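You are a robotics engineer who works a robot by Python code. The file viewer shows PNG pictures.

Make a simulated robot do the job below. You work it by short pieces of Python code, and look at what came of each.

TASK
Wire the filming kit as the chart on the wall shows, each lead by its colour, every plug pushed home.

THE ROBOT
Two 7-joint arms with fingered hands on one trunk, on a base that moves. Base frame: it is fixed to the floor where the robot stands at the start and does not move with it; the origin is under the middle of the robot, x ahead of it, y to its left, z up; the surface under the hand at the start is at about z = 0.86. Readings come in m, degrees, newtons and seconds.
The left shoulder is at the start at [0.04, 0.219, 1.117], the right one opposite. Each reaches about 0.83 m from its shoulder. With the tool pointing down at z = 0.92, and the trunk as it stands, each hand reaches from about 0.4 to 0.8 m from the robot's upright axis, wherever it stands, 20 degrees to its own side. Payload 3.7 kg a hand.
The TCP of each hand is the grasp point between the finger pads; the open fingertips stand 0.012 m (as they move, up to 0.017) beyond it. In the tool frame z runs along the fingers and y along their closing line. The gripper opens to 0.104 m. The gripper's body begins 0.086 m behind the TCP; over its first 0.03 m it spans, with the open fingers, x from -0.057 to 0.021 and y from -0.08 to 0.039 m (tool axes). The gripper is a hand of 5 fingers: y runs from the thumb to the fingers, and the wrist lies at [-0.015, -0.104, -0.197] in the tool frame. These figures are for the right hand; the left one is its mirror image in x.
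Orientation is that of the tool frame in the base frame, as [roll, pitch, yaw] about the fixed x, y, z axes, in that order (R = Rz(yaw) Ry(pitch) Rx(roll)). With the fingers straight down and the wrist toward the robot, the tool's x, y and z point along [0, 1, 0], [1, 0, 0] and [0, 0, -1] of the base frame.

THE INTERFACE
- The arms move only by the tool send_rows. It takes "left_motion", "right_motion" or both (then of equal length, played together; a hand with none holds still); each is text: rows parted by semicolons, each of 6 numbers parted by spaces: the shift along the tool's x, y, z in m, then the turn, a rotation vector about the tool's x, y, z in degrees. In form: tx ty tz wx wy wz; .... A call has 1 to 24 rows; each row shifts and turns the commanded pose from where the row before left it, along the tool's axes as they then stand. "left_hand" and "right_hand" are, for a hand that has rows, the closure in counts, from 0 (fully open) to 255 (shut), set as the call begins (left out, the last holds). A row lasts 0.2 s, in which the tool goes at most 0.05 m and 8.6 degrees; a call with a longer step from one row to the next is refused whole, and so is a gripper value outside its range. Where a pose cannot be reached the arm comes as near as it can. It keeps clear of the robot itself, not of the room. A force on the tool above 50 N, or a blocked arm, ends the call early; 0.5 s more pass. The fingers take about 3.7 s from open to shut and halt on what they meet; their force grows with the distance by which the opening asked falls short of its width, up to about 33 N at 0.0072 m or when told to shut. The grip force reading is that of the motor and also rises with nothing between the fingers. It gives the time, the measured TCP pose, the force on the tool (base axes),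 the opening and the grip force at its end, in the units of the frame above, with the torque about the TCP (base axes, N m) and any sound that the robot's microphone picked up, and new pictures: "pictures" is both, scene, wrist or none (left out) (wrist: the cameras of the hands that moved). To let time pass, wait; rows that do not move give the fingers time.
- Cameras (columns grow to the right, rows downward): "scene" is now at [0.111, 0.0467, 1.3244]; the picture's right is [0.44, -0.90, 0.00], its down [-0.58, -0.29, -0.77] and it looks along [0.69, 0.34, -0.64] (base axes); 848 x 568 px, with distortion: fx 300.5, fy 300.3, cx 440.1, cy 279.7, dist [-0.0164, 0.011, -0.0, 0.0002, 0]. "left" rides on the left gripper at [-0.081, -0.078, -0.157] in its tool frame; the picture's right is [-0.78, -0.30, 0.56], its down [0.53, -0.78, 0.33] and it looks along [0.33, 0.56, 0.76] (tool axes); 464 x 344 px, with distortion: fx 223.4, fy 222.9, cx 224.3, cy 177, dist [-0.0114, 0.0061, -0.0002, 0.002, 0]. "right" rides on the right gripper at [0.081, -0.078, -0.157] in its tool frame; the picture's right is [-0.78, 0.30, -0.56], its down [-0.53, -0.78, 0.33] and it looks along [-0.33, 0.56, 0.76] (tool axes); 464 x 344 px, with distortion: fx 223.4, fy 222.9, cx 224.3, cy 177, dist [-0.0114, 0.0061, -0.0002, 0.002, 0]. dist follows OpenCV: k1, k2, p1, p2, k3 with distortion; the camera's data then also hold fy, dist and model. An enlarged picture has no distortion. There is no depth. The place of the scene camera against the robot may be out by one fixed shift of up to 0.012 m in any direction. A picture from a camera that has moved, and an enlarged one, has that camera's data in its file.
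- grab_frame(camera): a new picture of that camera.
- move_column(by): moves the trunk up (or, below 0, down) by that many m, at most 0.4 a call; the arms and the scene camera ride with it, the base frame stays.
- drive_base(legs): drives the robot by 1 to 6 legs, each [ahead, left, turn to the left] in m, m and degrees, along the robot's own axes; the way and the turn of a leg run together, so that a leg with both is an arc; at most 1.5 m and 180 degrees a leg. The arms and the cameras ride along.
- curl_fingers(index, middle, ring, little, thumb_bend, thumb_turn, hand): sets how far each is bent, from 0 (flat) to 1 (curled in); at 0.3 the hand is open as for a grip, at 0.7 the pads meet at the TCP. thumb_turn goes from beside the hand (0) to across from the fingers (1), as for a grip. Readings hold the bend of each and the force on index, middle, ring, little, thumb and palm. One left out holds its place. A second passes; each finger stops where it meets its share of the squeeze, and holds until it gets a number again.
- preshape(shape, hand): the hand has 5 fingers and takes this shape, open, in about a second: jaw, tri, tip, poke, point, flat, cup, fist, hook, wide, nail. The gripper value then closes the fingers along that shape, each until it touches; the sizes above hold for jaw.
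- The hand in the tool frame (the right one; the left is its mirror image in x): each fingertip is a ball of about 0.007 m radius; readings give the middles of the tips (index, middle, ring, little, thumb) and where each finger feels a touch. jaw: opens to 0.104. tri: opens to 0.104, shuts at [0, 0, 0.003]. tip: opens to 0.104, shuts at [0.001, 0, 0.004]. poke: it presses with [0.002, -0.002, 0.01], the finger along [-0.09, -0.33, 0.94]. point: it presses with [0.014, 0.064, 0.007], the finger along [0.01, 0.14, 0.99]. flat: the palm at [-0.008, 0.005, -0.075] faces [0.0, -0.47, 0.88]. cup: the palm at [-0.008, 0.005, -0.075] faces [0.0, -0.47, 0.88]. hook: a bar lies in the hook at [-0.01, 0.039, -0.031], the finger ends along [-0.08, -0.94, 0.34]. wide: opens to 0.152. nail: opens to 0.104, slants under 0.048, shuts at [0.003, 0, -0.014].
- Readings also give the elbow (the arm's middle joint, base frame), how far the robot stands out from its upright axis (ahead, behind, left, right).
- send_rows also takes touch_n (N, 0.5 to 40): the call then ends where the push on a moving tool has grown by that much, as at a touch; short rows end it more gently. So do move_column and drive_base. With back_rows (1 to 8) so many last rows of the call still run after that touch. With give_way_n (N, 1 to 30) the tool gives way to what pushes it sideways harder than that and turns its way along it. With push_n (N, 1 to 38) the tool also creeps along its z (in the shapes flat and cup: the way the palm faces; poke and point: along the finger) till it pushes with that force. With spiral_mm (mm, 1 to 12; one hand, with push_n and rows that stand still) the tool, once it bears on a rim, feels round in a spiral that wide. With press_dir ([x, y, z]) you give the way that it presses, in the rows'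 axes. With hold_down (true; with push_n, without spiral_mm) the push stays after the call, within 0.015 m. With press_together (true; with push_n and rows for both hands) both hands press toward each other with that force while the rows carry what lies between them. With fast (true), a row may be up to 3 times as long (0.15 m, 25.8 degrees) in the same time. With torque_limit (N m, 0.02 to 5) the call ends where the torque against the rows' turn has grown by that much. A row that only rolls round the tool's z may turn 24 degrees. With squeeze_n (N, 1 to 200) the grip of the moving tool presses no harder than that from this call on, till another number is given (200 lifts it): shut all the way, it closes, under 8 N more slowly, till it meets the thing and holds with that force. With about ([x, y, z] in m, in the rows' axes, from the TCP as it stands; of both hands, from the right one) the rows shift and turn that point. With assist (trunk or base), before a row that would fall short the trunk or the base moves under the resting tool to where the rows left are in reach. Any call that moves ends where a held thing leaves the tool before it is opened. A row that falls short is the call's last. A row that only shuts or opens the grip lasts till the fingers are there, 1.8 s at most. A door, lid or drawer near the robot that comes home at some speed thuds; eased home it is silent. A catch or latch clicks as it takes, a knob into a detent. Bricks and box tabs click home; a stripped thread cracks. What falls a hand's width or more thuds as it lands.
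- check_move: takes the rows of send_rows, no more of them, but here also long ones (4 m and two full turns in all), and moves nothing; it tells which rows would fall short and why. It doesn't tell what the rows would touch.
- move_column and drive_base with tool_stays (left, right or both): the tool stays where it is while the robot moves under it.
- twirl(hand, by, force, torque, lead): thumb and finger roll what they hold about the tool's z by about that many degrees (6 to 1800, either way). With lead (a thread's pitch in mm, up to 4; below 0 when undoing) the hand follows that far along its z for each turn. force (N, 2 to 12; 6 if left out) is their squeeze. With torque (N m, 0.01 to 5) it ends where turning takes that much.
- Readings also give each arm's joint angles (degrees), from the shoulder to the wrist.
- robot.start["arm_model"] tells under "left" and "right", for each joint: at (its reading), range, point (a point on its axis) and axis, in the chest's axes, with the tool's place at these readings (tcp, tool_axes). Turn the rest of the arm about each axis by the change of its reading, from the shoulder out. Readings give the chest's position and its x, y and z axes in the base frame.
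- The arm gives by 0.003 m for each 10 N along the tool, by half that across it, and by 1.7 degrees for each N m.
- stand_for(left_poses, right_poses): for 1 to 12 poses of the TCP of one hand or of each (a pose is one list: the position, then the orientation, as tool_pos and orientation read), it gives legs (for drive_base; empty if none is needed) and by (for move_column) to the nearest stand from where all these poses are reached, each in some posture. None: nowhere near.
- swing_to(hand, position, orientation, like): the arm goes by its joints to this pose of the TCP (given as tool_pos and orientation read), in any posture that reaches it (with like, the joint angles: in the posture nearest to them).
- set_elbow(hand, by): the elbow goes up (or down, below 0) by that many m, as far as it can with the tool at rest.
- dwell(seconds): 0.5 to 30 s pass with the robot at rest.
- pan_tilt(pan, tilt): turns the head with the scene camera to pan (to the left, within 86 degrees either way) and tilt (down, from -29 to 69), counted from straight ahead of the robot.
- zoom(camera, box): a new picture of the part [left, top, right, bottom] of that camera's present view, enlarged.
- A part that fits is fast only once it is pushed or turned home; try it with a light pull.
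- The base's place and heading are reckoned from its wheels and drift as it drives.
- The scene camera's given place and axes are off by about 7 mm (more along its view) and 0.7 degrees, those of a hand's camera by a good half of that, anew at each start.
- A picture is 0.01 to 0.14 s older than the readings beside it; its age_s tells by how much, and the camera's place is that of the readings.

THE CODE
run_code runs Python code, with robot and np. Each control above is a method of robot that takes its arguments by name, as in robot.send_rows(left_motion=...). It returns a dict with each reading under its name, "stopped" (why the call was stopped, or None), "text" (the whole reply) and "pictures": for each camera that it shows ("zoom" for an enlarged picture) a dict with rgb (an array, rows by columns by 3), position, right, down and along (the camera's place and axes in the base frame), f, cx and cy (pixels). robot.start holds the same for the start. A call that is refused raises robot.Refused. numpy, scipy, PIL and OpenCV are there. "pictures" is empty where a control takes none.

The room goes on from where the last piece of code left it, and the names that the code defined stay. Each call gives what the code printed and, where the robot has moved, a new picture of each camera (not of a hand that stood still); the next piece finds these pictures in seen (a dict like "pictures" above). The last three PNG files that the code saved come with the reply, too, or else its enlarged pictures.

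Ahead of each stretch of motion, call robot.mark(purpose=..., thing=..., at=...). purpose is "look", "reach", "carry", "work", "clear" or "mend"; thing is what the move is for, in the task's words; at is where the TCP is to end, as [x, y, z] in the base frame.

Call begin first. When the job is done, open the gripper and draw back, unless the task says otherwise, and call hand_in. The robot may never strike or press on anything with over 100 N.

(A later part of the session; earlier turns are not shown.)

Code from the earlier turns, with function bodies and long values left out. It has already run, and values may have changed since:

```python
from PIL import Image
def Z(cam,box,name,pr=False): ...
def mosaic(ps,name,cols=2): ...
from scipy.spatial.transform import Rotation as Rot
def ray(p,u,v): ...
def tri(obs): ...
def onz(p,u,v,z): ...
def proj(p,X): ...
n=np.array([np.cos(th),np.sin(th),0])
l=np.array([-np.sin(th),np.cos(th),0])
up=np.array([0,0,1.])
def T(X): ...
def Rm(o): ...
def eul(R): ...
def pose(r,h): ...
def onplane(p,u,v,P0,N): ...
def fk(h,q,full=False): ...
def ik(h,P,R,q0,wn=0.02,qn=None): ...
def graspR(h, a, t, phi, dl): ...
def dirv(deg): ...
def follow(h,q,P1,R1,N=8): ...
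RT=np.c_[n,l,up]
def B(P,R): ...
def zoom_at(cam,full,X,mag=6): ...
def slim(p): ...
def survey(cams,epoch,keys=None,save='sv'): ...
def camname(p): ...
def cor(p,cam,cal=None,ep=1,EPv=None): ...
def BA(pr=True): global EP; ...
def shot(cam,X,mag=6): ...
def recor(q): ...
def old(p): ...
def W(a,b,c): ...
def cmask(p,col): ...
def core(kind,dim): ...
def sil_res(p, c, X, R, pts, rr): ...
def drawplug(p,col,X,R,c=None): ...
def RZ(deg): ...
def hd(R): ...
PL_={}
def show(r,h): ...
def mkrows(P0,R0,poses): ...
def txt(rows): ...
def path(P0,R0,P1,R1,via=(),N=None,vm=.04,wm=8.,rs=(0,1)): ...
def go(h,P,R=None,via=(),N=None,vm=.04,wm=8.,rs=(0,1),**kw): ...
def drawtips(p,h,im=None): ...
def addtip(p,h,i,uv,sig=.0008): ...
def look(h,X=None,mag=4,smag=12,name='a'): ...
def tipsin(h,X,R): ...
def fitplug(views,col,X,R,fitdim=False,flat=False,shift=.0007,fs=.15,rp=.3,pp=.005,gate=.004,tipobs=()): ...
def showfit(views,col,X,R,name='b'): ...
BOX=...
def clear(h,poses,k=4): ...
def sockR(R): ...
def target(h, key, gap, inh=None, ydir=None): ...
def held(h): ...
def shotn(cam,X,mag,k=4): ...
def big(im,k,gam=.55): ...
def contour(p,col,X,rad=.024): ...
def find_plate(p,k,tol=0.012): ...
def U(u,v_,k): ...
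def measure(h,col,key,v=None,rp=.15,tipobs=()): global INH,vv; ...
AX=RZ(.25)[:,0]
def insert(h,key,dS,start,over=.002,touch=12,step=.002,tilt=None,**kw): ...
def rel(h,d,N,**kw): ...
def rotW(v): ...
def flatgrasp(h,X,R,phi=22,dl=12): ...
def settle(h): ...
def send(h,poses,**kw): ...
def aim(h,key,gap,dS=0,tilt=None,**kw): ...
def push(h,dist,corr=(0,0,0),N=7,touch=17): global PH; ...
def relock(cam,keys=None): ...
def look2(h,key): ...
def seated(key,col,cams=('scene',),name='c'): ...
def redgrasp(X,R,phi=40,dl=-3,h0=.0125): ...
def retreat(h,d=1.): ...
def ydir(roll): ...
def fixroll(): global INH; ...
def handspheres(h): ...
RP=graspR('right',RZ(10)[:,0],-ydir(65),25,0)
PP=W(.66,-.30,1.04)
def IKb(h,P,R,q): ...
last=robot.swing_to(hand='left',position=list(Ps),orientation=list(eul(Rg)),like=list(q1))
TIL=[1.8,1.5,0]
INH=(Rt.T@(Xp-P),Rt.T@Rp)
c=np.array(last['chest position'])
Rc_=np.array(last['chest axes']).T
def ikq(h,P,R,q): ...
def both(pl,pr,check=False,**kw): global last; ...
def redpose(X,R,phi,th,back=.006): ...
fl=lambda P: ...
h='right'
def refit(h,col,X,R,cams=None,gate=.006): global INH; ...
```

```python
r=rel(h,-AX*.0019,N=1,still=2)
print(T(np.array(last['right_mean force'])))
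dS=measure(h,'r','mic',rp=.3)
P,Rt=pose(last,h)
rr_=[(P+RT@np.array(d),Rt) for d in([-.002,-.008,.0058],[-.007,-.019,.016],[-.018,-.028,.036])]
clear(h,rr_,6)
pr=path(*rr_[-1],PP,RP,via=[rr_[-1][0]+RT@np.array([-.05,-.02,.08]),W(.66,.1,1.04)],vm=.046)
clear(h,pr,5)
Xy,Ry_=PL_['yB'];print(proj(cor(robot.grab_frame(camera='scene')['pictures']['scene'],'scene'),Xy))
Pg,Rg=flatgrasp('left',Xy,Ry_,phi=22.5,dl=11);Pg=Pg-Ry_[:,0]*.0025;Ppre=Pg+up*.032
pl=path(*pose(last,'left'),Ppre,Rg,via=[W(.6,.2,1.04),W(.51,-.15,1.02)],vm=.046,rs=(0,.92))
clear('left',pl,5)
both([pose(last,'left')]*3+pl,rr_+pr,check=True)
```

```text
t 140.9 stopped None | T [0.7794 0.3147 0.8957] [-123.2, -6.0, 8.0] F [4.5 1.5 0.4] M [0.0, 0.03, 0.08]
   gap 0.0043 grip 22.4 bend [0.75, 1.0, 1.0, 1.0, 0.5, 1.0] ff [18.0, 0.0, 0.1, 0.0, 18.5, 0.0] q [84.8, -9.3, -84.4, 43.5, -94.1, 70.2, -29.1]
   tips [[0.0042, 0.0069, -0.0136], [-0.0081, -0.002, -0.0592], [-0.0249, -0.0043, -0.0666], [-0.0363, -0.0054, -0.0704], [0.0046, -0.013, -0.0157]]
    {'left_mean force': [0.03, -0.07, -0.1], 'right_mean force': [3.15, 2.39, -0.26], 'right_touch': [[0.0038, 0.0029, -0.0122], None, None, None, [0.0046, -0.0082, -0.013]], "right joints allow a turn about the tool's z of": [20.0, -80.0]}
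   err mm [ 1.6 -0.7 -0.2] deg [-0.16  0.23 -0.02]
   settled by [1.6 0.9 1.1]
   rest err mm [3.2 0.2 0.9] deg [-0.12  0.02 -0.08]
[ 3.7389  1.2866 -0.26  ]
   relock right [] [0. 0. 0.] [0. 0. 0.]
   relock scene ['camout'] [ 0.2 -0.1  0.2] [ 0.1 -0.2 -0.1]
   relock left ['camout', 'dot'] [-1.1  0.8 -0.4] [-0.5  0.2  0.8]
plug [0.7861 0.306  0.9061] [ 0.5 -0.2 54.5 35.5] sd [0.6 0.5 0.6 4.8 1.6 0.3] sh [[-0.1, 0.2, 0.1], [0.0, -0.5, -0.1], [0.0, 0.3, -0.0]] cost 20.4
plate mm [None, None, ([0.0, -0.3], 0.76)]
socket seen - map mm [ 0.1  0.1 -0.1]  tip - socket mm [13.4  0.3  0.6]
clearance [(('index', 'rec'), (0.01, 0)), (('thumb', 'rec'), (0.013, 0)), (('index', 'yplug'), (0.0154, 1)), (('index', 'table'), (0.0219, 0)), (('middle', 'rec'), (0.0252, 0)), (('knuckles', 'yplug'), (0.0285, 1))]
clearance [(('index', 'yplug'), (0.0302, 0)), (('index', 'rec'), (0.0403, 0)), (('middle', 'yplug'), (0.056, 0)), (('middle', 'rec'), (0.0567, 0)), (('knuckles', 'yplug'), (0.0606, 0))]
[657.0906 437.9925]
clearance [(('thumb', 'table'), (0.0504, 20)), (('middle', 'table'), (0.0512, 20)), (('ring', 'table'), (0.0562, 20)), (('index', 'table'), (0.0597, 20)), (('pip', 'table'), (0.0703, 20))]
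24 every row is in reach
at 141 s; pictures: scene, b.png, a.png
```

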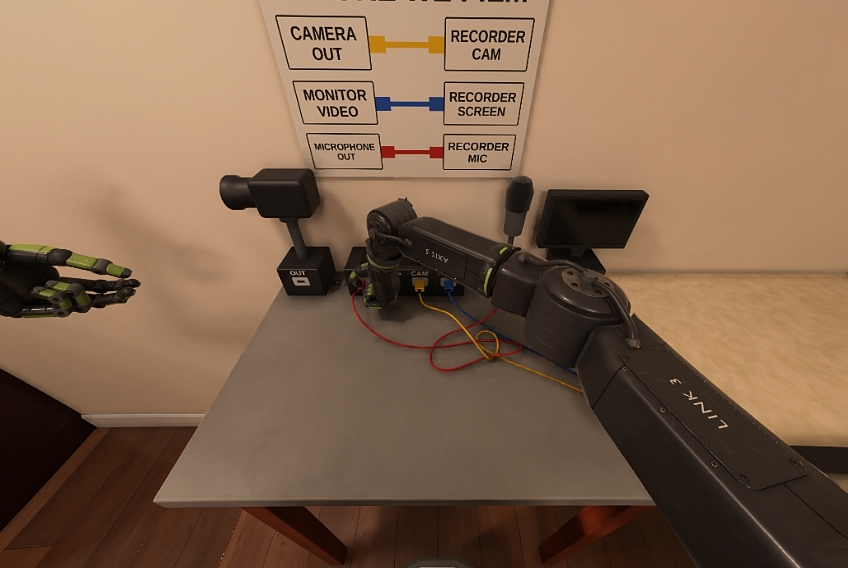

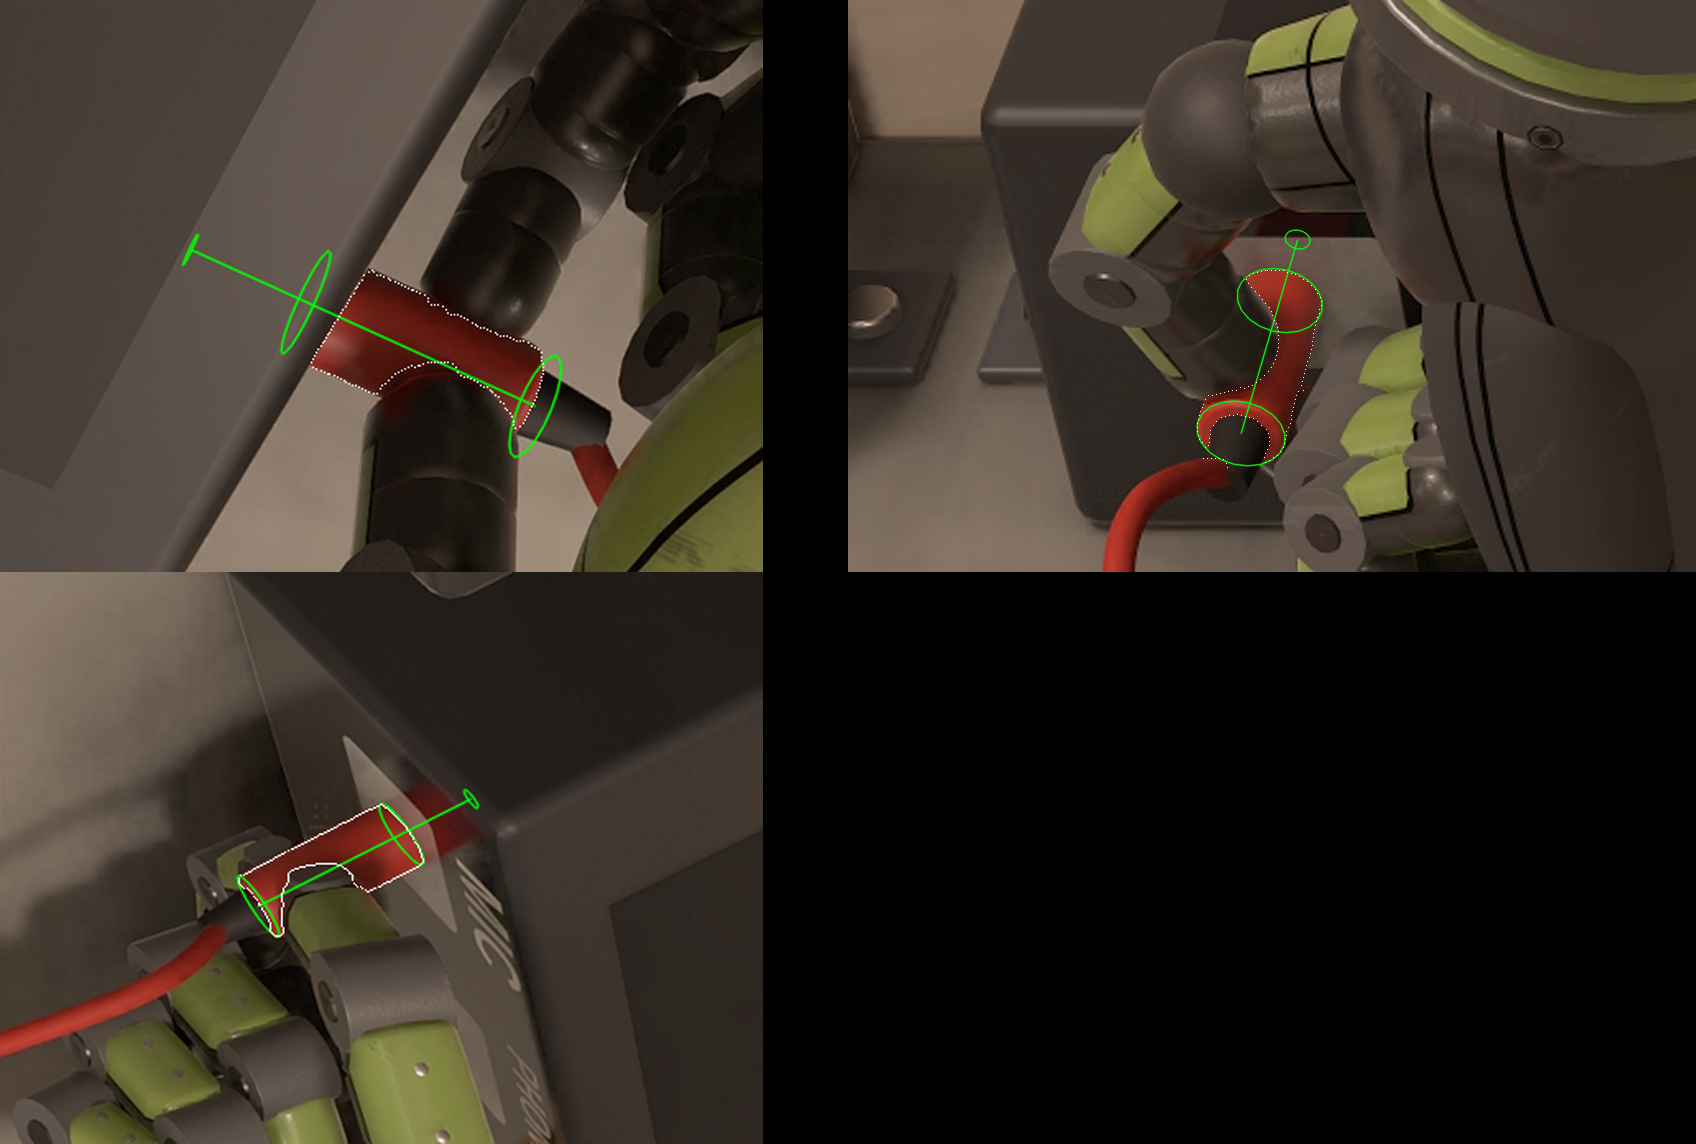

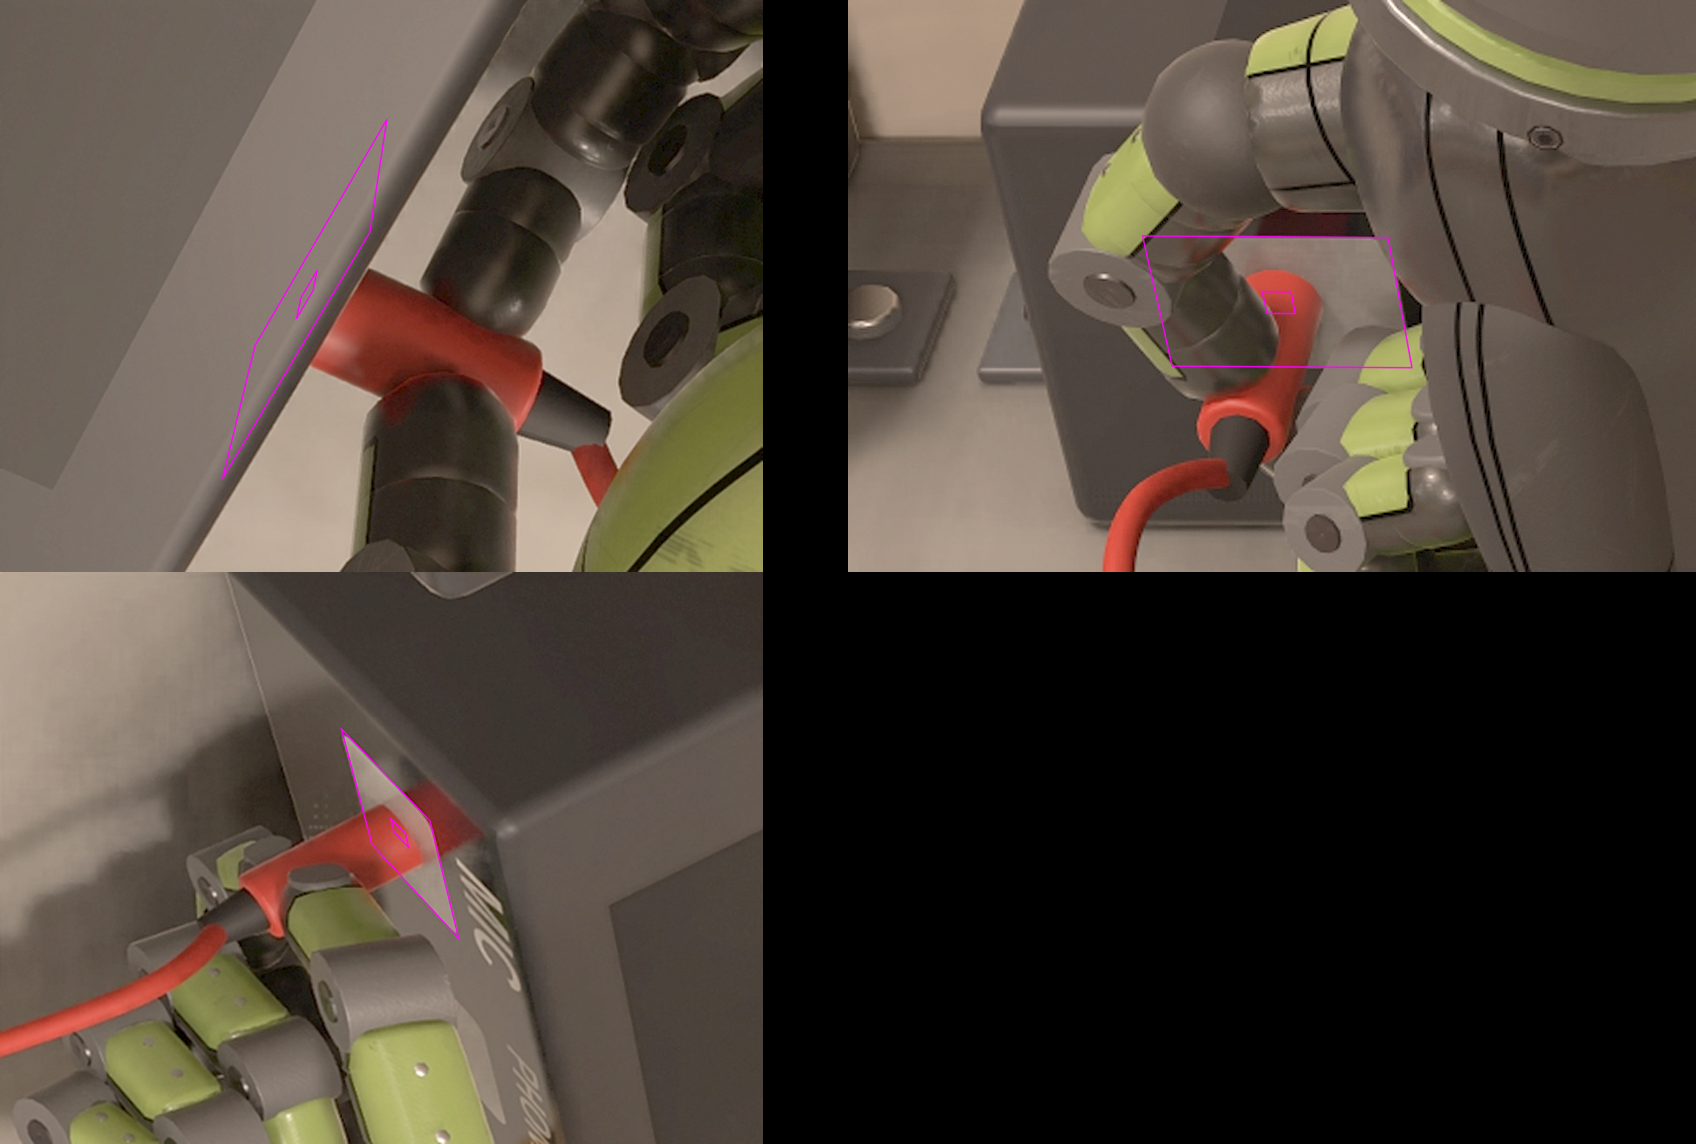

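```python
h='right';P,Rt=pose(last,h)
robot.mark(purpose='clear',thing='red plug in the recorder MIC socket',at=fl(rr_[-1][0]))
r=send(h,[(P,Rt)]*4+rr_,hand=199)
if r['stopped'] is None:
    P,Rt=pose(last,h)
    pr=path(P,Rt,PP,RP,via=[P+RT@np.array([-.05,-.02,.08]),W(.66,.1,1.04)],vm=.046)
    robot.mark(purpose='reach',thing='free plug of the yellow lead',at=fl(Pg))
    both(pl,pr,left_hand=201,right_hand=0)
    h='left';P,Rt=pose(last,h);print(T(P-Ppre)*1000,T(Rot.from_matrix(Rt@Rg.T).as_rotvec(degrees=True)))
    v=look(h,Xy)
```

```text
t 144.2 stopped None | T [0.7582 0.2855 0.933 ] [-123.2, -6.1, 7.9] F [0.1 0.6 0. ] M [-0.02, 0.02, 0.02]
   gap 0.0234 grip 0.1 bend [0.71, 0.93, 0.95, 0.96, 0.5, 1.0] ff [0.0, 0.0, 0.0, 0.1, 0.1, 0.0] q [87.8, -0.6, -83.6, 59.0, -93.7, 73.5, -21.8]
   tips [[0.0018, 0.0186, -0.0144], [-0.0086, -0.0043, -0.048], [-0.0249, -0.0065, -0.055], [-0.0366, -0.0074, -0.0623], [0.002, -0.0197, -0.0154]]
    {"right joints allow a turn about the tool's z of": [40.0, -80.0]}
   err mm [-4.8 -2.2  0.2] deg [-0.06  0.11 -0.04]
   settled by [1.2 2.6 0.4]
   rest err mm [-3.5  0.4  0.6] deg [-0.08 -0.05  0.  ]
t 149.6 stopped None | T [ 0.4924 -0.1774  0.905 ] [168.9, 22.2, 68.0] F [ 0.1 -0.3  0.3] M [0.02, -0.01, -0.03]
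   gap 0.0218 grip 0.0 bend [0.62, 0.61, 0.95, 0.96, 0.61, 1.0] ff [0.0, 0.0, 0.0, 0.0, 0.0, 0.0] q [79.6, -14.5, -93.1, 95.4, 35.2, -60.8, 92.1]
   tips [[-0.0093, 0.0183, 0.0042], [0.0079, 0.0181, 0.0042], [0.025, -0.0076, -0.0538], [0.0373, -0.0082, -0.0627], [0.0, -0.0189, 0.0035]]
    {"left joints allow a turn about the tool's z of": [50.0, -20.0], "right joints allow a turn about the tool's z of": [30.0, -70.0]}
   settled by [ 0.2 -1.2 -0.6]
t 149.6 stopped None | T [ 0.6619 -0.3009  1.0408] [-112.8, -9.8, 5.5] F [-0.6 -0.   0.3] M [-0.01, 0.03, 0.01]
   gap 0.1004 grip 0.0 bend [0.3, 0.93, 0.95, 0.96, 0.17, 0.98] ff [0.1, 0.0, 0.0, 0.1, 0.0, 0.0] q [84.7, 76.5, -64.4, 73.8, -68.9, 94.1, -78.3]
   tips [[-0.0007, 0.0579, 0.0021], [-0.0086, -0.0043, -0.048], [-0.0249, -0.0065, -0.055], [-0.0366, -0.0074, -0.0623], [-0.0007, -0.0599, 0.0013]]
    {"left joints allow a turn about the tool's z of": [50.0, -20.0], "right joints allow a turn about the tool's z of": [30.0, -70.0]}
   settled by [ 0.   1.5 -0.3]
[-0.7879  0.2078 -2.3415] [ 0.2144 -0.2889 -0.3494]
at 150 s; pictures: scene, right, left, a.png
```

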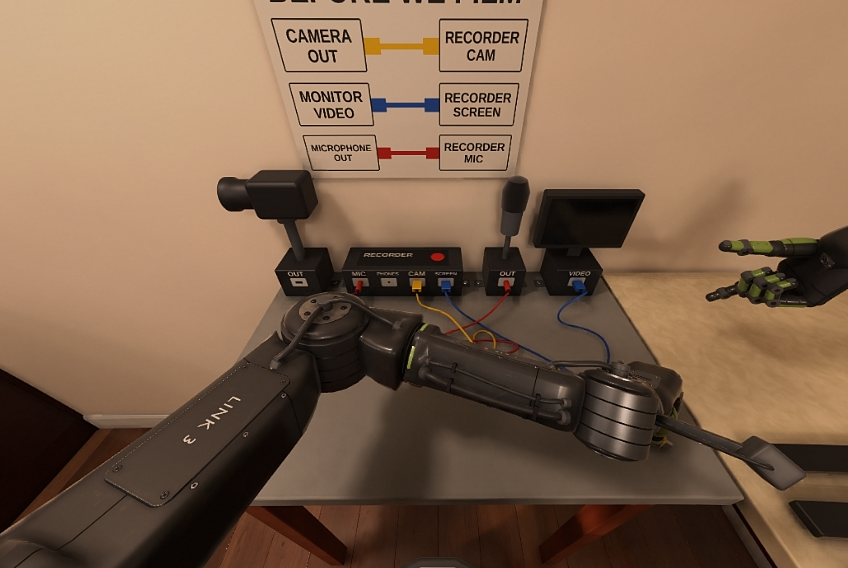

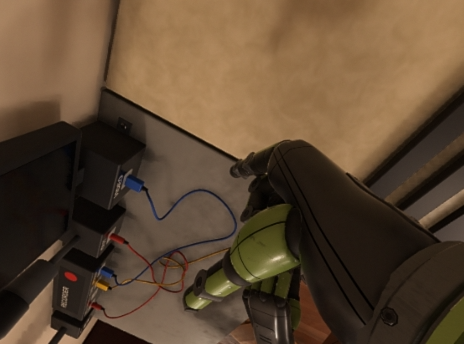

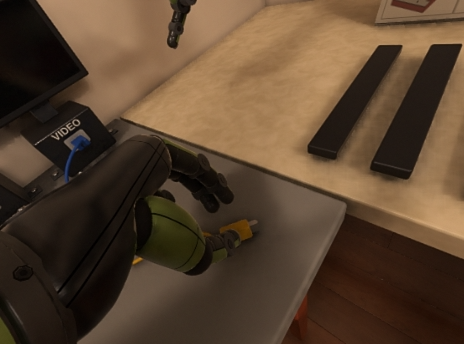

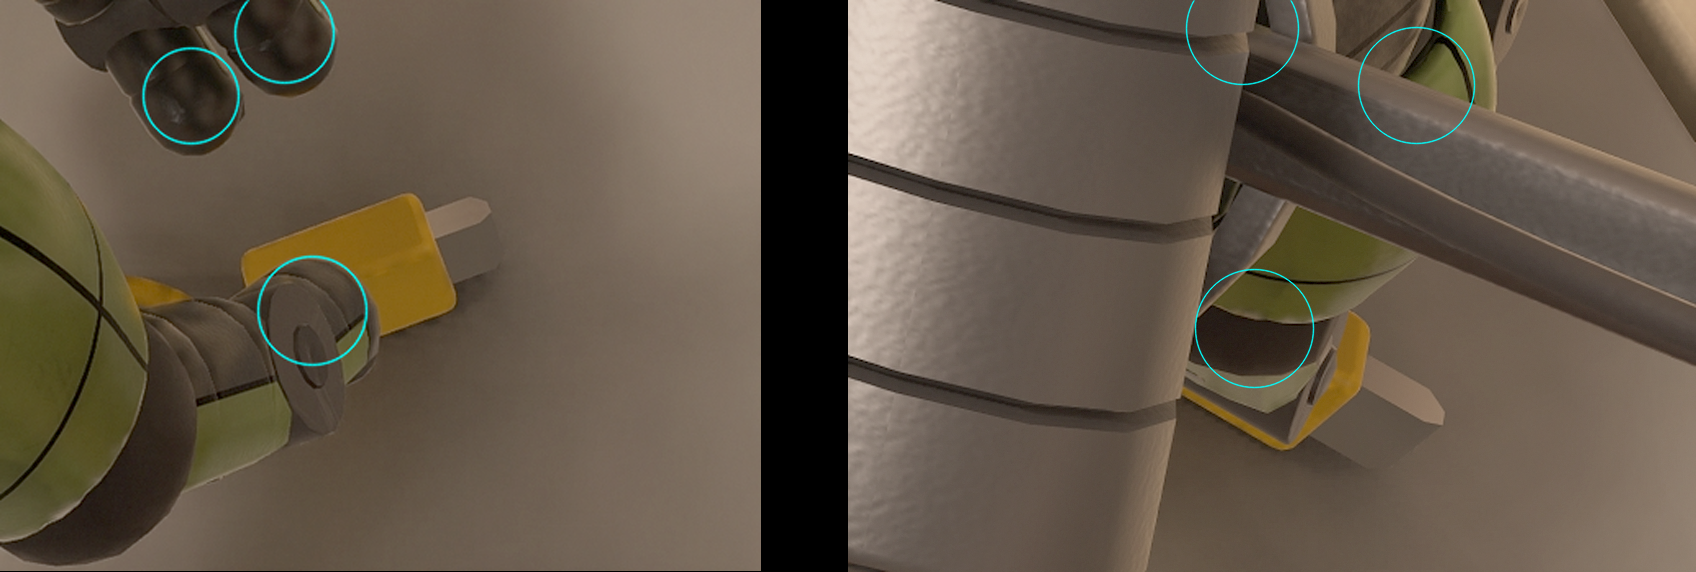

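```python
h='left'
for key,col in(('mic','r'),('cam','y'),('screen','b'),('micout','r'),('video','b')): seated(key,col,cams=('scene','right'),name='c')
v=[shotn('left',Xy,5,3),shotn('scene',Xy,10,2)]
X,R=fitplug(v,'y',Xy,Ry_,flat=True,gate=.006);X,R=fitplug(v,'y',X,R,flat=True,gate=.002);showfit(v,'y',X,R)
print(T(X),hd(R),fitplug.sd,[(T(s)*1000).round(1) for s in fitplug.sh])
X=X+fitplug.sh[0]
Pg,Rg=flatgrasp('left',X,R,phi=22.5,dl=11);Pg=Pg-R[:,0]*.0025
for nm,tp in(('open',np.array(last['left_fingertips'])[[0,1,4]]),('shut',np.array([[-0.0091, 0.0098, 0.0037], [0.0098, 0.0098, 0.0042],[0.0003, -0.0116, 0.0021]]))):
    print(nm,((Pg+tp@Rg.T-X)@R*1000).round(1).tolist())
print(T(Pg),T(pose(last,h)[0]))
```

```text
relock scene ['phones', 'camout', 'dot'] [ 0.2 -0.1  0.2] [ 0.6  0.1 -0.5]
   relock right ['camout', 'dot'] [ 0.1 -0.5  0.1] [0.8 0.4 0.1]
mic gap mm -0.23 [-0.02 -0.03] [-0.9  1.2 88.8 -0.5]
   relock scene ['phones', 'camout', 'dot'] [ 0.2 -0.1  0.1] [ 0.6  0.1 -0.5]
   relock right ['camout', 'dot'] [ 0.1 -0.5  0.1] [0.8 0.4 0.1]
cam gap mm 0.08 [-0.2   0.09] [ 0.5 -0.8 88.5 -1.3]
   relock scene ['phones', 'camout', 'dot'] [ 0.2 -0.1  0.1] [ 0.6  0.1 -0.5]
   relock right ['camout', 'dot'] [ 0.1 -0.5  0.1] [0.8 0.4 0.1]
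screen gap mm 0.83 [-0.07 -0.02] [ 0.8 -1.2 88.1  1.4]
   relock scene ['phones', 'camout', 'dot'] [ 0.2 -0.1  0.1] [ 0.6  0.1 -0.5]
   relock right ['camout', 'dot'] [ 0.1 -0.5  0.1] [0.8 0.4 0.1]
micout gap mm -0.24 [-0.18 -0.  ] [-0.2  1.5 88.4  0.2]
   relock scene ['phones', 'camout', 'dot'] [ 0.2 -0.1  0.2] [ 0.6  0.1 -0.5]
   relock right ['camout', 'dot'] [ 0.1 -0.5  0.1] [0.8 0.4 0.1]
video gap mm 0.11 [-0.13  0.02] [-1.1 -0.1 89.3  0.7]
[ 0.49   -0.183   0.8694] [-127.5    0.1   -0.4   89.6] [0.7 0.6 1.  0.1 0.1 0.5] [array([ 0.1,  0. , -0. ]), array([-0.1, -0. ,  0. ])]
open [[2.8, 18.7, 7.9], [-13.0, 18.6, 1.3], [-3.3, -17.9, -1.8]]
shut [[3.1, 10.3, 6.7], [-14.2, 10.4, -0.9], [-4.6, -11.0, 0.7]]
[ 0.4937 -0.1782  0.8742] [ 0.4926 -0.1786  0.9044]
at 150 s; pictures: c.png, b.png
```

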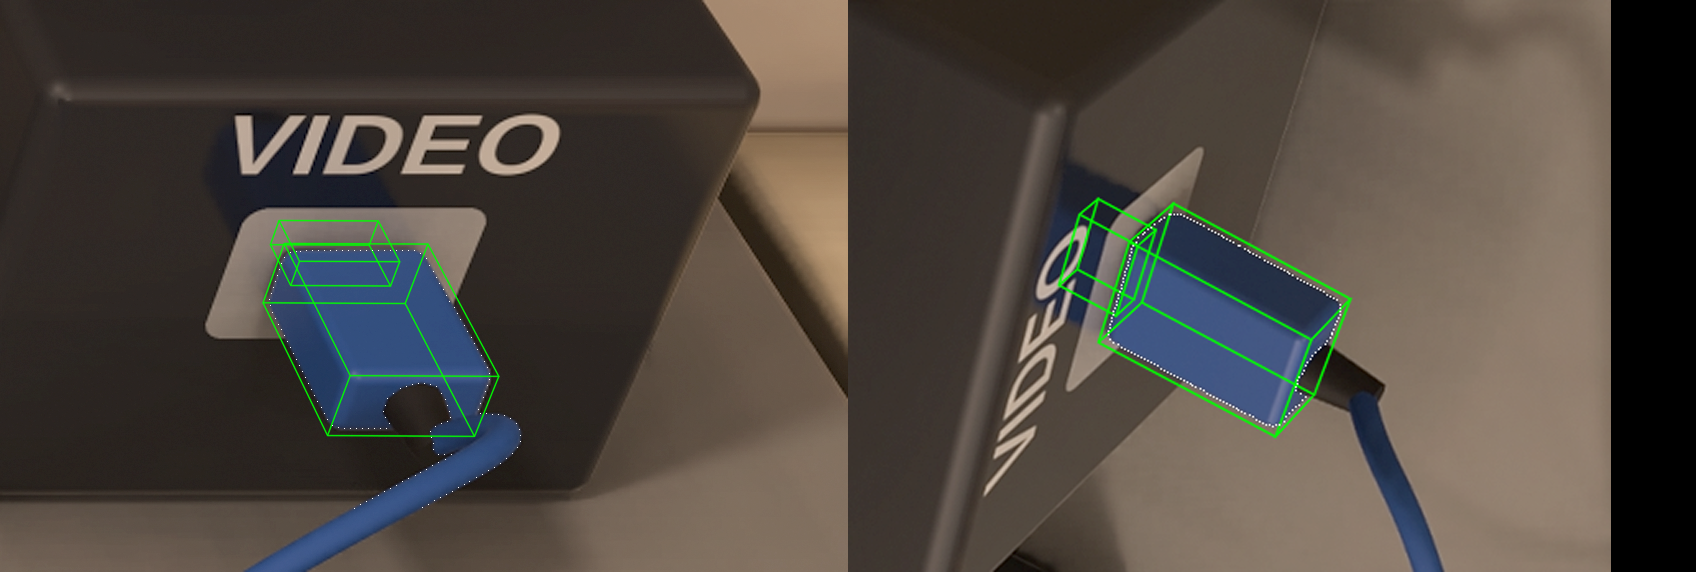

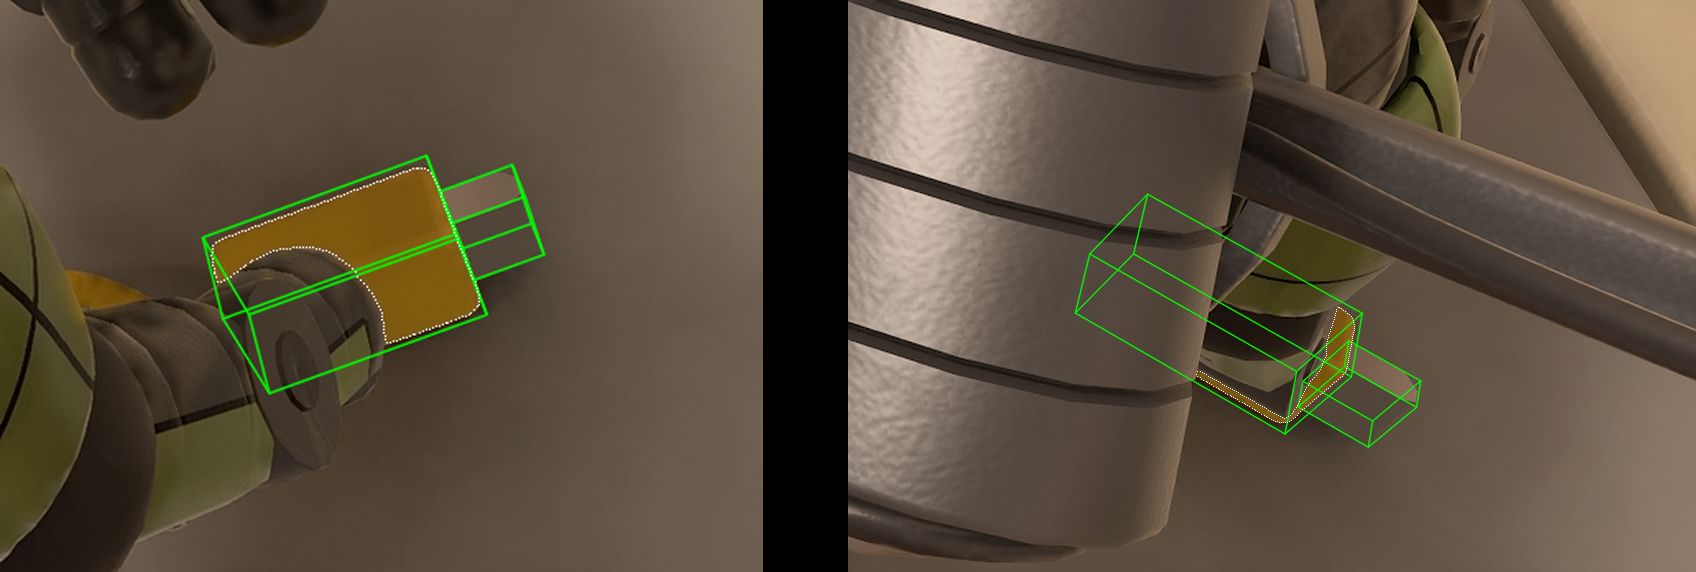

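```python
Pg,Rg=flatgrasp('left',X,R,phi=22.5,dl=11);Pg=Pg-R[:,0]*.0008
inh=(Rg.T@(X-Pg),Rg.T@R)
P1,R1=target('left','camout',0,inh=inh);print(T(P1));clear('left',[(P1,R1)],6)
r=go(h,Pg+up*.0005,Rg,via=[Pg+up*.016],N=5)
v=[shotn('left',X,5,3)]
X2,R2=fitplug(v,'y',X,R,flat=True,gate=.004,pp=.0015);showfit(v,'y',X2,R2);X2=X2+fitplug.sh[0];print(T(X2),hd(R2));tipsin(h,X2,R2)
```

```text
[0.7809 0.4456 0.9056]
clearance [(('pip', 'table'), (-0.0003, 0)), (('index', 'camb'), (0.0071, 0)), (('thumb', 'camb'), (0.0097, 0)), (('middle', 'table'), (0.018, 0)), (('index', 'table'), (0.0196, 0)), (('knuckles', 'table'), (0.02, 0))]
t 151.1 stopped None | T [ 0.4915 -0.1783  0.8752] [169.1, 22.5, 70.9] F [0.2 1.4 4.5] M [0.05, 0.08, -0.02]
   gap 0.0222 grip 0.0 bend [0.62, 0.61, 0.95, 0.96, 0.61, 1.0] ff [0.0, 0.0, 0.0, 0.1, 4.4, 0.0] q [69.5, -15.0, -91.2, 94.0, 27.3, -64.8, 89.1]
   tips [[-0.0093, 0.0183, 0.0042], [0.0079, 0.0181, 0.0042], [0.025, -0.0076, -0.0538], [0.0373, -0.0082, -0.0627], [0.0006, -0.0177, 0.0019]]
    {'left_touch': [None, None, None, None, [0.0049, -0.019, 0.0101]], "left joints allow a turn about the tool's z of": [100.0, -20.0]}
   err mm [-1.2  1.3  0.5] deg [0.06 0.07 0.16]
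   settled by [-1.1 -0.6 -0.4]
   rest err mm [-2.3  0.6  0.1] deg [ 0.04  0.05 -0.05]
[ 0.4881 -0.1823  0.8694] [-127.4    0.1   -0.4   89.6]
tips in plug frame mm (index, middle, thumb) [[4.9, 18.5, 8.5], [-11.0, 18.4, 1.9], [-2.6, -17.2, 0.2]]
at 151 s; pictures: scene, left, b.png
```

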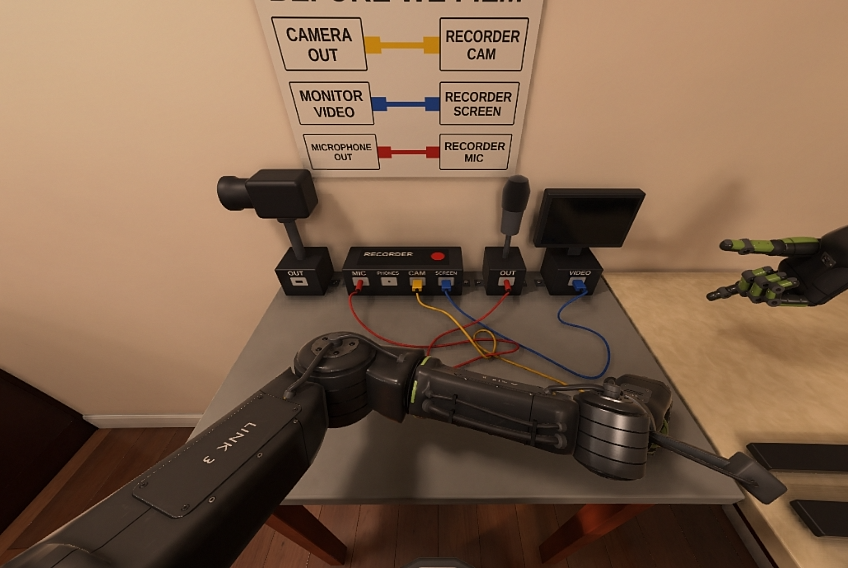

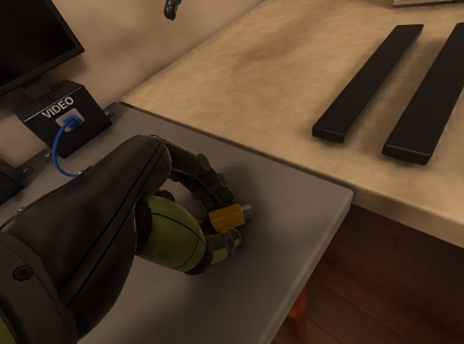

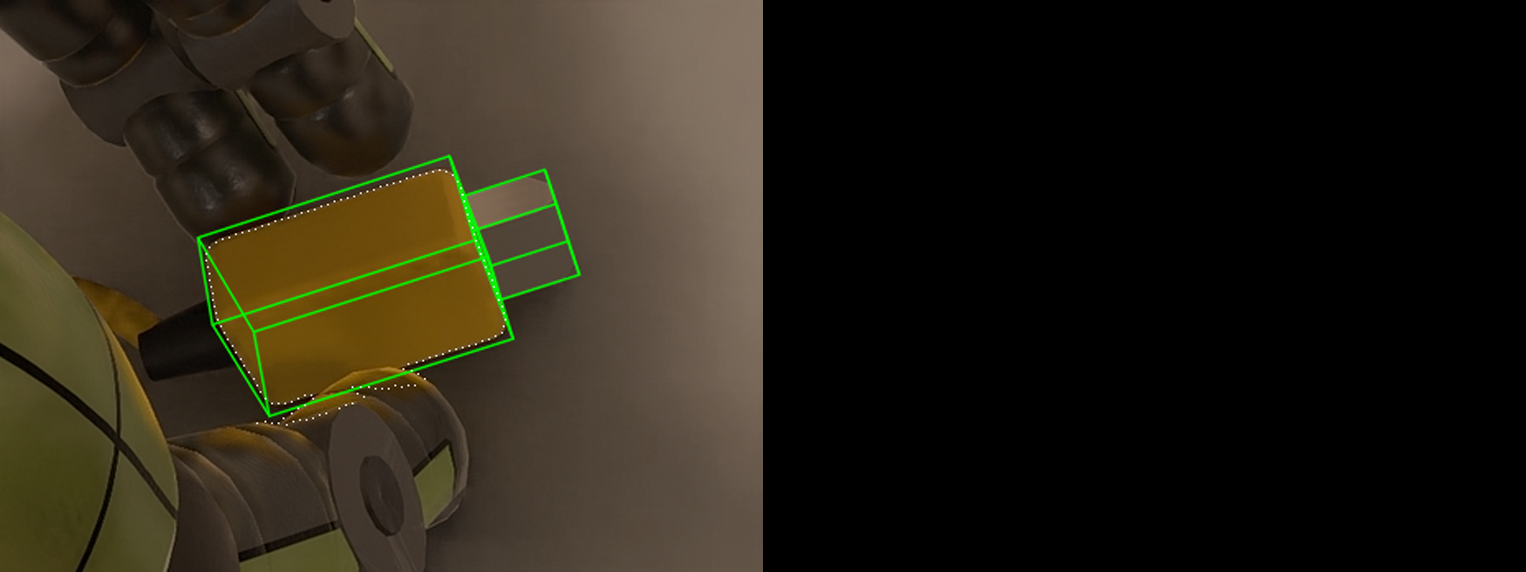

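```python
r=send(h,[],still=5,hand=255,squeeze_n=14)
X,R=refit(h,'y',X2,R2,cams=('left',),gate=.004)
```

```text
t 153.2 stopped None | T [ 0.4909 -0.1785  0.8738] [169.1, 22.5, 70.9] F [-1.2 -0.8  2. ] M [0.0, 0.06, -0.01]
   gap 0.0079 grip 13.6 bend [0.68, 0.68, 1.0, 1.0, 0.67, 1.0] ff [7.1, 6.9, 0.1, 0.0, 13.9, 0.0] q [69.4, -15.0, -91.3, 94.0, 27.2, -64.7, 89.2]
   tips [[-0.0089, 0.01, 0.0044], [0.0094, 0.0095, 0.0028], [0.0245, -0.0068, -0.0638], [0.0365, -0.006, -0.0699], [-0.0003, -0.0105, 0.002]]
    {'left_mean force': [-0.53, 0.0, 3.09], 'left_touch': [[-0.0091, 0.0047, 0.0029], [0.0096, 0.0053, 0.0042], None, None, [-0.0005, -0.0058, 0.0043]], 'right_mean force': [0.04, -0.14, -0.03], "left joints allow a turn about the tool's z of": [100.0, -20.0]}
   settled by [-0.2 -0.7 -0.5]
plug [ 0.4876 -0.1807  0.8693] [-124.4   -1.1    0.7   88.7] [1.1 0.7 1.4 1.  1.5 1. ] in hand [-1.4 -2.4  4.5] [-0.916 -0.022  0.4  ]
tips in plug frame mm (index, middle, thumb) [[6.6, 11.9, 5.1], [-10.8, 12.0, -0.8], [-1.8, -8.3, 0.5]]
at 153 s; pictures: scene, left, b.png
```

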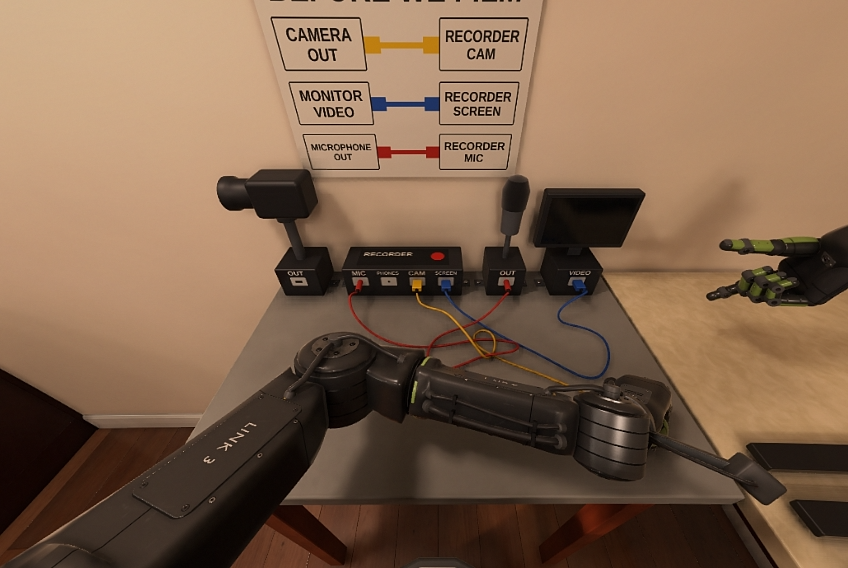

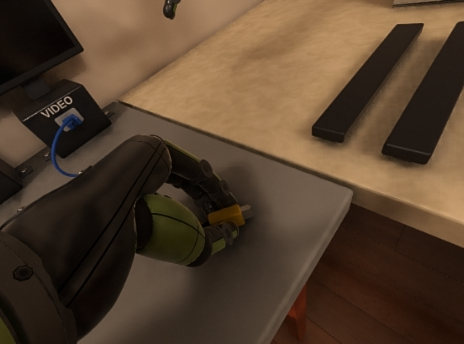

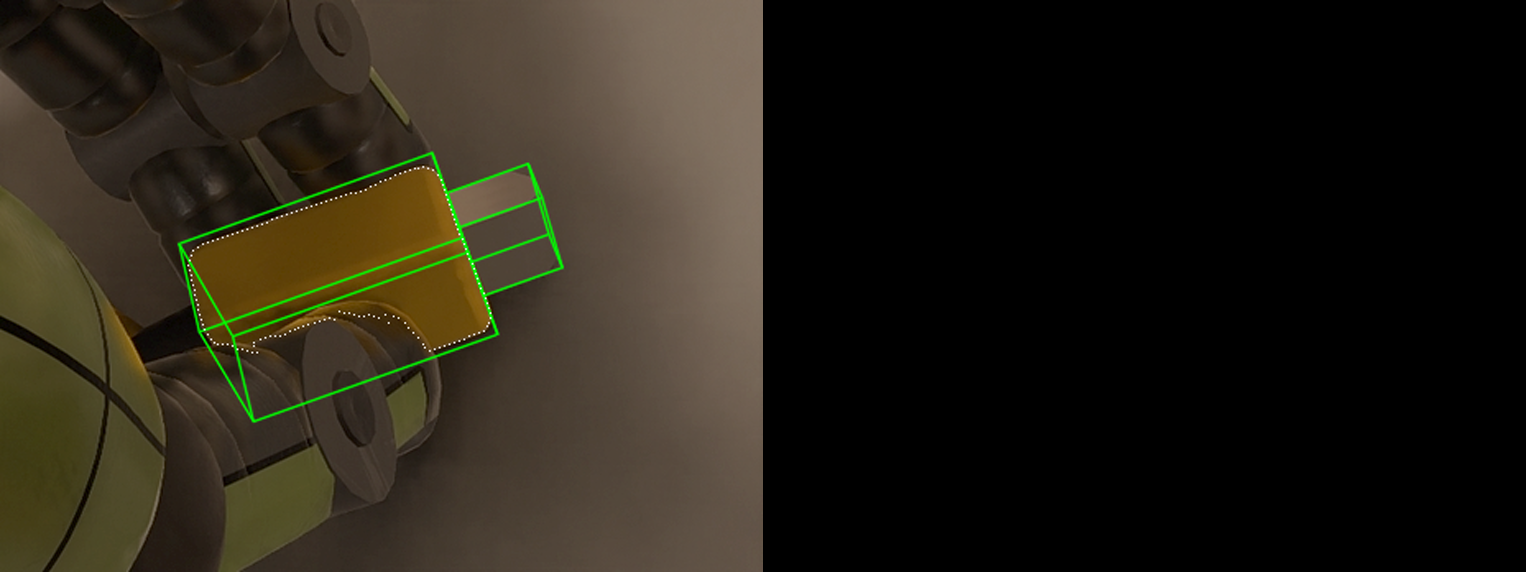

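```python
INH=(INH[0]+np.array([0,.0012,0]),INH[1])
BOX['rplug']=([.755,.298,.897],[.80,.314,.913])
P,Rt=pose(last,h);P1,R1=aim(h,'camout',.019,0,TIL);P1=P1+up*.003
ps=path(P,Rt,P1,R1,via=[P+up*.10,W(.56,.2,.97),P1+up*.035-n*.09],rs=(.06,.97),wm=8.,vm=.04)
clear(h,ps[2:],8);send(h,ps,check=True)
q=np.array(last['left_joint angles'])
for p_ in ps: q,e=ikq(h,*p_,q);pts=fk(h,q,True)[2];print(T(p_[0]),hd(p_[1]@INH[1])[:2],q.round(),round(e,1),T(c+Rc_@pts[3]).round(2))
clear(h,[aim(h,'camout',0,0,TIL)],8)
p=robot.zoom(camera='scene',box=[420,305,540,385])['pictures']['zoom'];Image.fromarray(p['rgb']).save('c.png')
```

```text
clearance [(('pip', 'table'), (0.0077, 19)), (('knuckles', 'table'), (0.0222, 19)), (('middle', 'table'), (0.0241, 19)), (('index', 'camb'), (0.0248, 19)), (('index', 'table'), (0.0285, 19)), (('ring', 'table'), (0.0291, 19)), (('thumb', 'camb'), (0.0291, 19)), (('cam', 'camera'), (0.0308, 19))]
22 every row is in reach
left fingertips at the last pose, as now bent (base frame): [[0.593, 0.666, 0.897], [0.579, 0.654, 0.896], [0.524, 0.69, 0.925], [0.511, 0.686, 0.926], [0.588, 0.659, 0.918]]
[ 0.4921 -0.1716  0.8948] [-124.4   -1.1] [ 71. -14. -89.  96.  29. -67.  89.] 0.0 [0.51 0.26 1.02]
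[ 0.4955 -0.1548  0.9099] [-119.1    3.8] [ 70. -11. -86. 101.  30. -71.  93.] 0.0 [0.51 0.27 1.01]
[ 0.5007 -0.1302  0.9223] [-113.5    8.4] [ 69.  -7. -83. 106.  31. -74.  98.] 0.0 [0.51 0.3  1.01]
[ 0.5076 -0.0989  0.9323] [-107.6   12.7] [ 67.  -2. -79. 112.  33. -77. 103.] 0.0 [0.52 0.33 1.  ]
[ 0.5161 -0.0627  0.9402] [-101.4   16.5] [ 65.   4. -76. 118.  35. -79. 107.] 0.0 [0.51 0.36 0.99]
[ 0.5253 -0.0256  0.9458] [-95.2  19.6] [ 63.  11. -72. 123.  38. -80. 110.] 0.0 [0.51 0.4  0.98]
[0.5351 0.0117 0.9497] [-89.1  22. ] [ 61.  18. -68. 127.  41. -80. 113.] 0.0 [0.5  0.43 0.97]
[0.5454 0.0489 0.9523] [-82.9  23.9] [ 59.  25. -63. 129.  45. -79. 114.] 0.0 [0.48 0.47 0.97]
[0.5563 0.086  0.9538] [-76.7  25.3] [ 57.  32. -59. 131.  50. -77. 115.] 0.0 [0.46 0.51 0.97]
[0.5678 0.123  0.9545] [-70.5  26.2] [ 54.  39. -54. 132.  56. -74. 116.] 0.0 [0.44 0.54 0.98]
[0.5799 0.1597 0.9544] [-64.1  26.6] [ 52.  45. -50. 131.  62. -71. 115.] 0.0 [0.41 0.57 0.98]
[0.5928 0.1962 0.9535] [-57.6  26.5] [ 49.  52. -46. 129.  68. -68. 114.] 0.0 [0.39 0.59 0.99]
[0.6066 0.2323 0.952 ] [-51.1  25.8] [ 47.  57. -43. 126.  75. -65. 112.] 0.0 [0.37 0.61 1.  ]
[0.6213 0.268  0.9497] [-44.4  24.6] [ 45.  61. -41. 122.  82. -63. 110.] 0.0 [0.35 0.63 1.01]
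[0.6373 0.3031 0.9466] [-37.7  22.8] [ 43.  64. -39. 117.  88. -63. 108.] 0.0 [0.33 0.64 1.02]
[0.6548 0.3374 0.9428] [-30.9  20.2] [ 42.  66. -37. 110.  93. -64. 107.] 0.0 [0.33 0.64 1.02]
[0.6735 0.3693 0.938 ] [-24.1  17. ] [ 42.  66. -37. 104.  97. -66. 107.] 0.0 [0.33 0.64 1.02]
[0.6925 0.3963 0.9327] [-17.7  13.2] [ 43.  65. -37.  96. 100. -68. 108.] 0.0 [0.33 0.64 1.02]
[0.7114 0.4177 0.927 ] [-11.7   9. ] [ 45.  63. -37.  90. 101. -71. 110.] 0.0 [0.34 0.63 1.02]
[0.7302 0.4332 0.9208] [-6.1  4.4] [ 48.  60. -38.  83. 101. -74. 114.] 0.0 [0.36 0.62 1.02]
[0.7486 0.4422 0.9143] [-0.7 -0.5] [ 50.  57. -39.  77. 101. -76. 118.] 0.0 [0.37 0.62 1.01]
[0.7631 0.4445 0.9088] [ 0.3 -1.5] [ 52.  55. -40.  72. 100. -77. 118.] 0.0 [0.38 0.61 1.01]
clearance [(('pip', 'table'), (0.0047, 0)), (('index', 'camb'), (0.0058, 0)), (('thumb', 'camb'), (0.0101, 0)), (('knuckles', 'table'), (0.0192, 0)), (('middle', 'table'), (0.0211, 0)), (('middle', 'camb'), (0.0218, 0)), (('cam', 'camera'), (0.0233, 0)), (('index', 'table'), (0.0255, 0))]
at 153 s; pictures: scene, c.png
```

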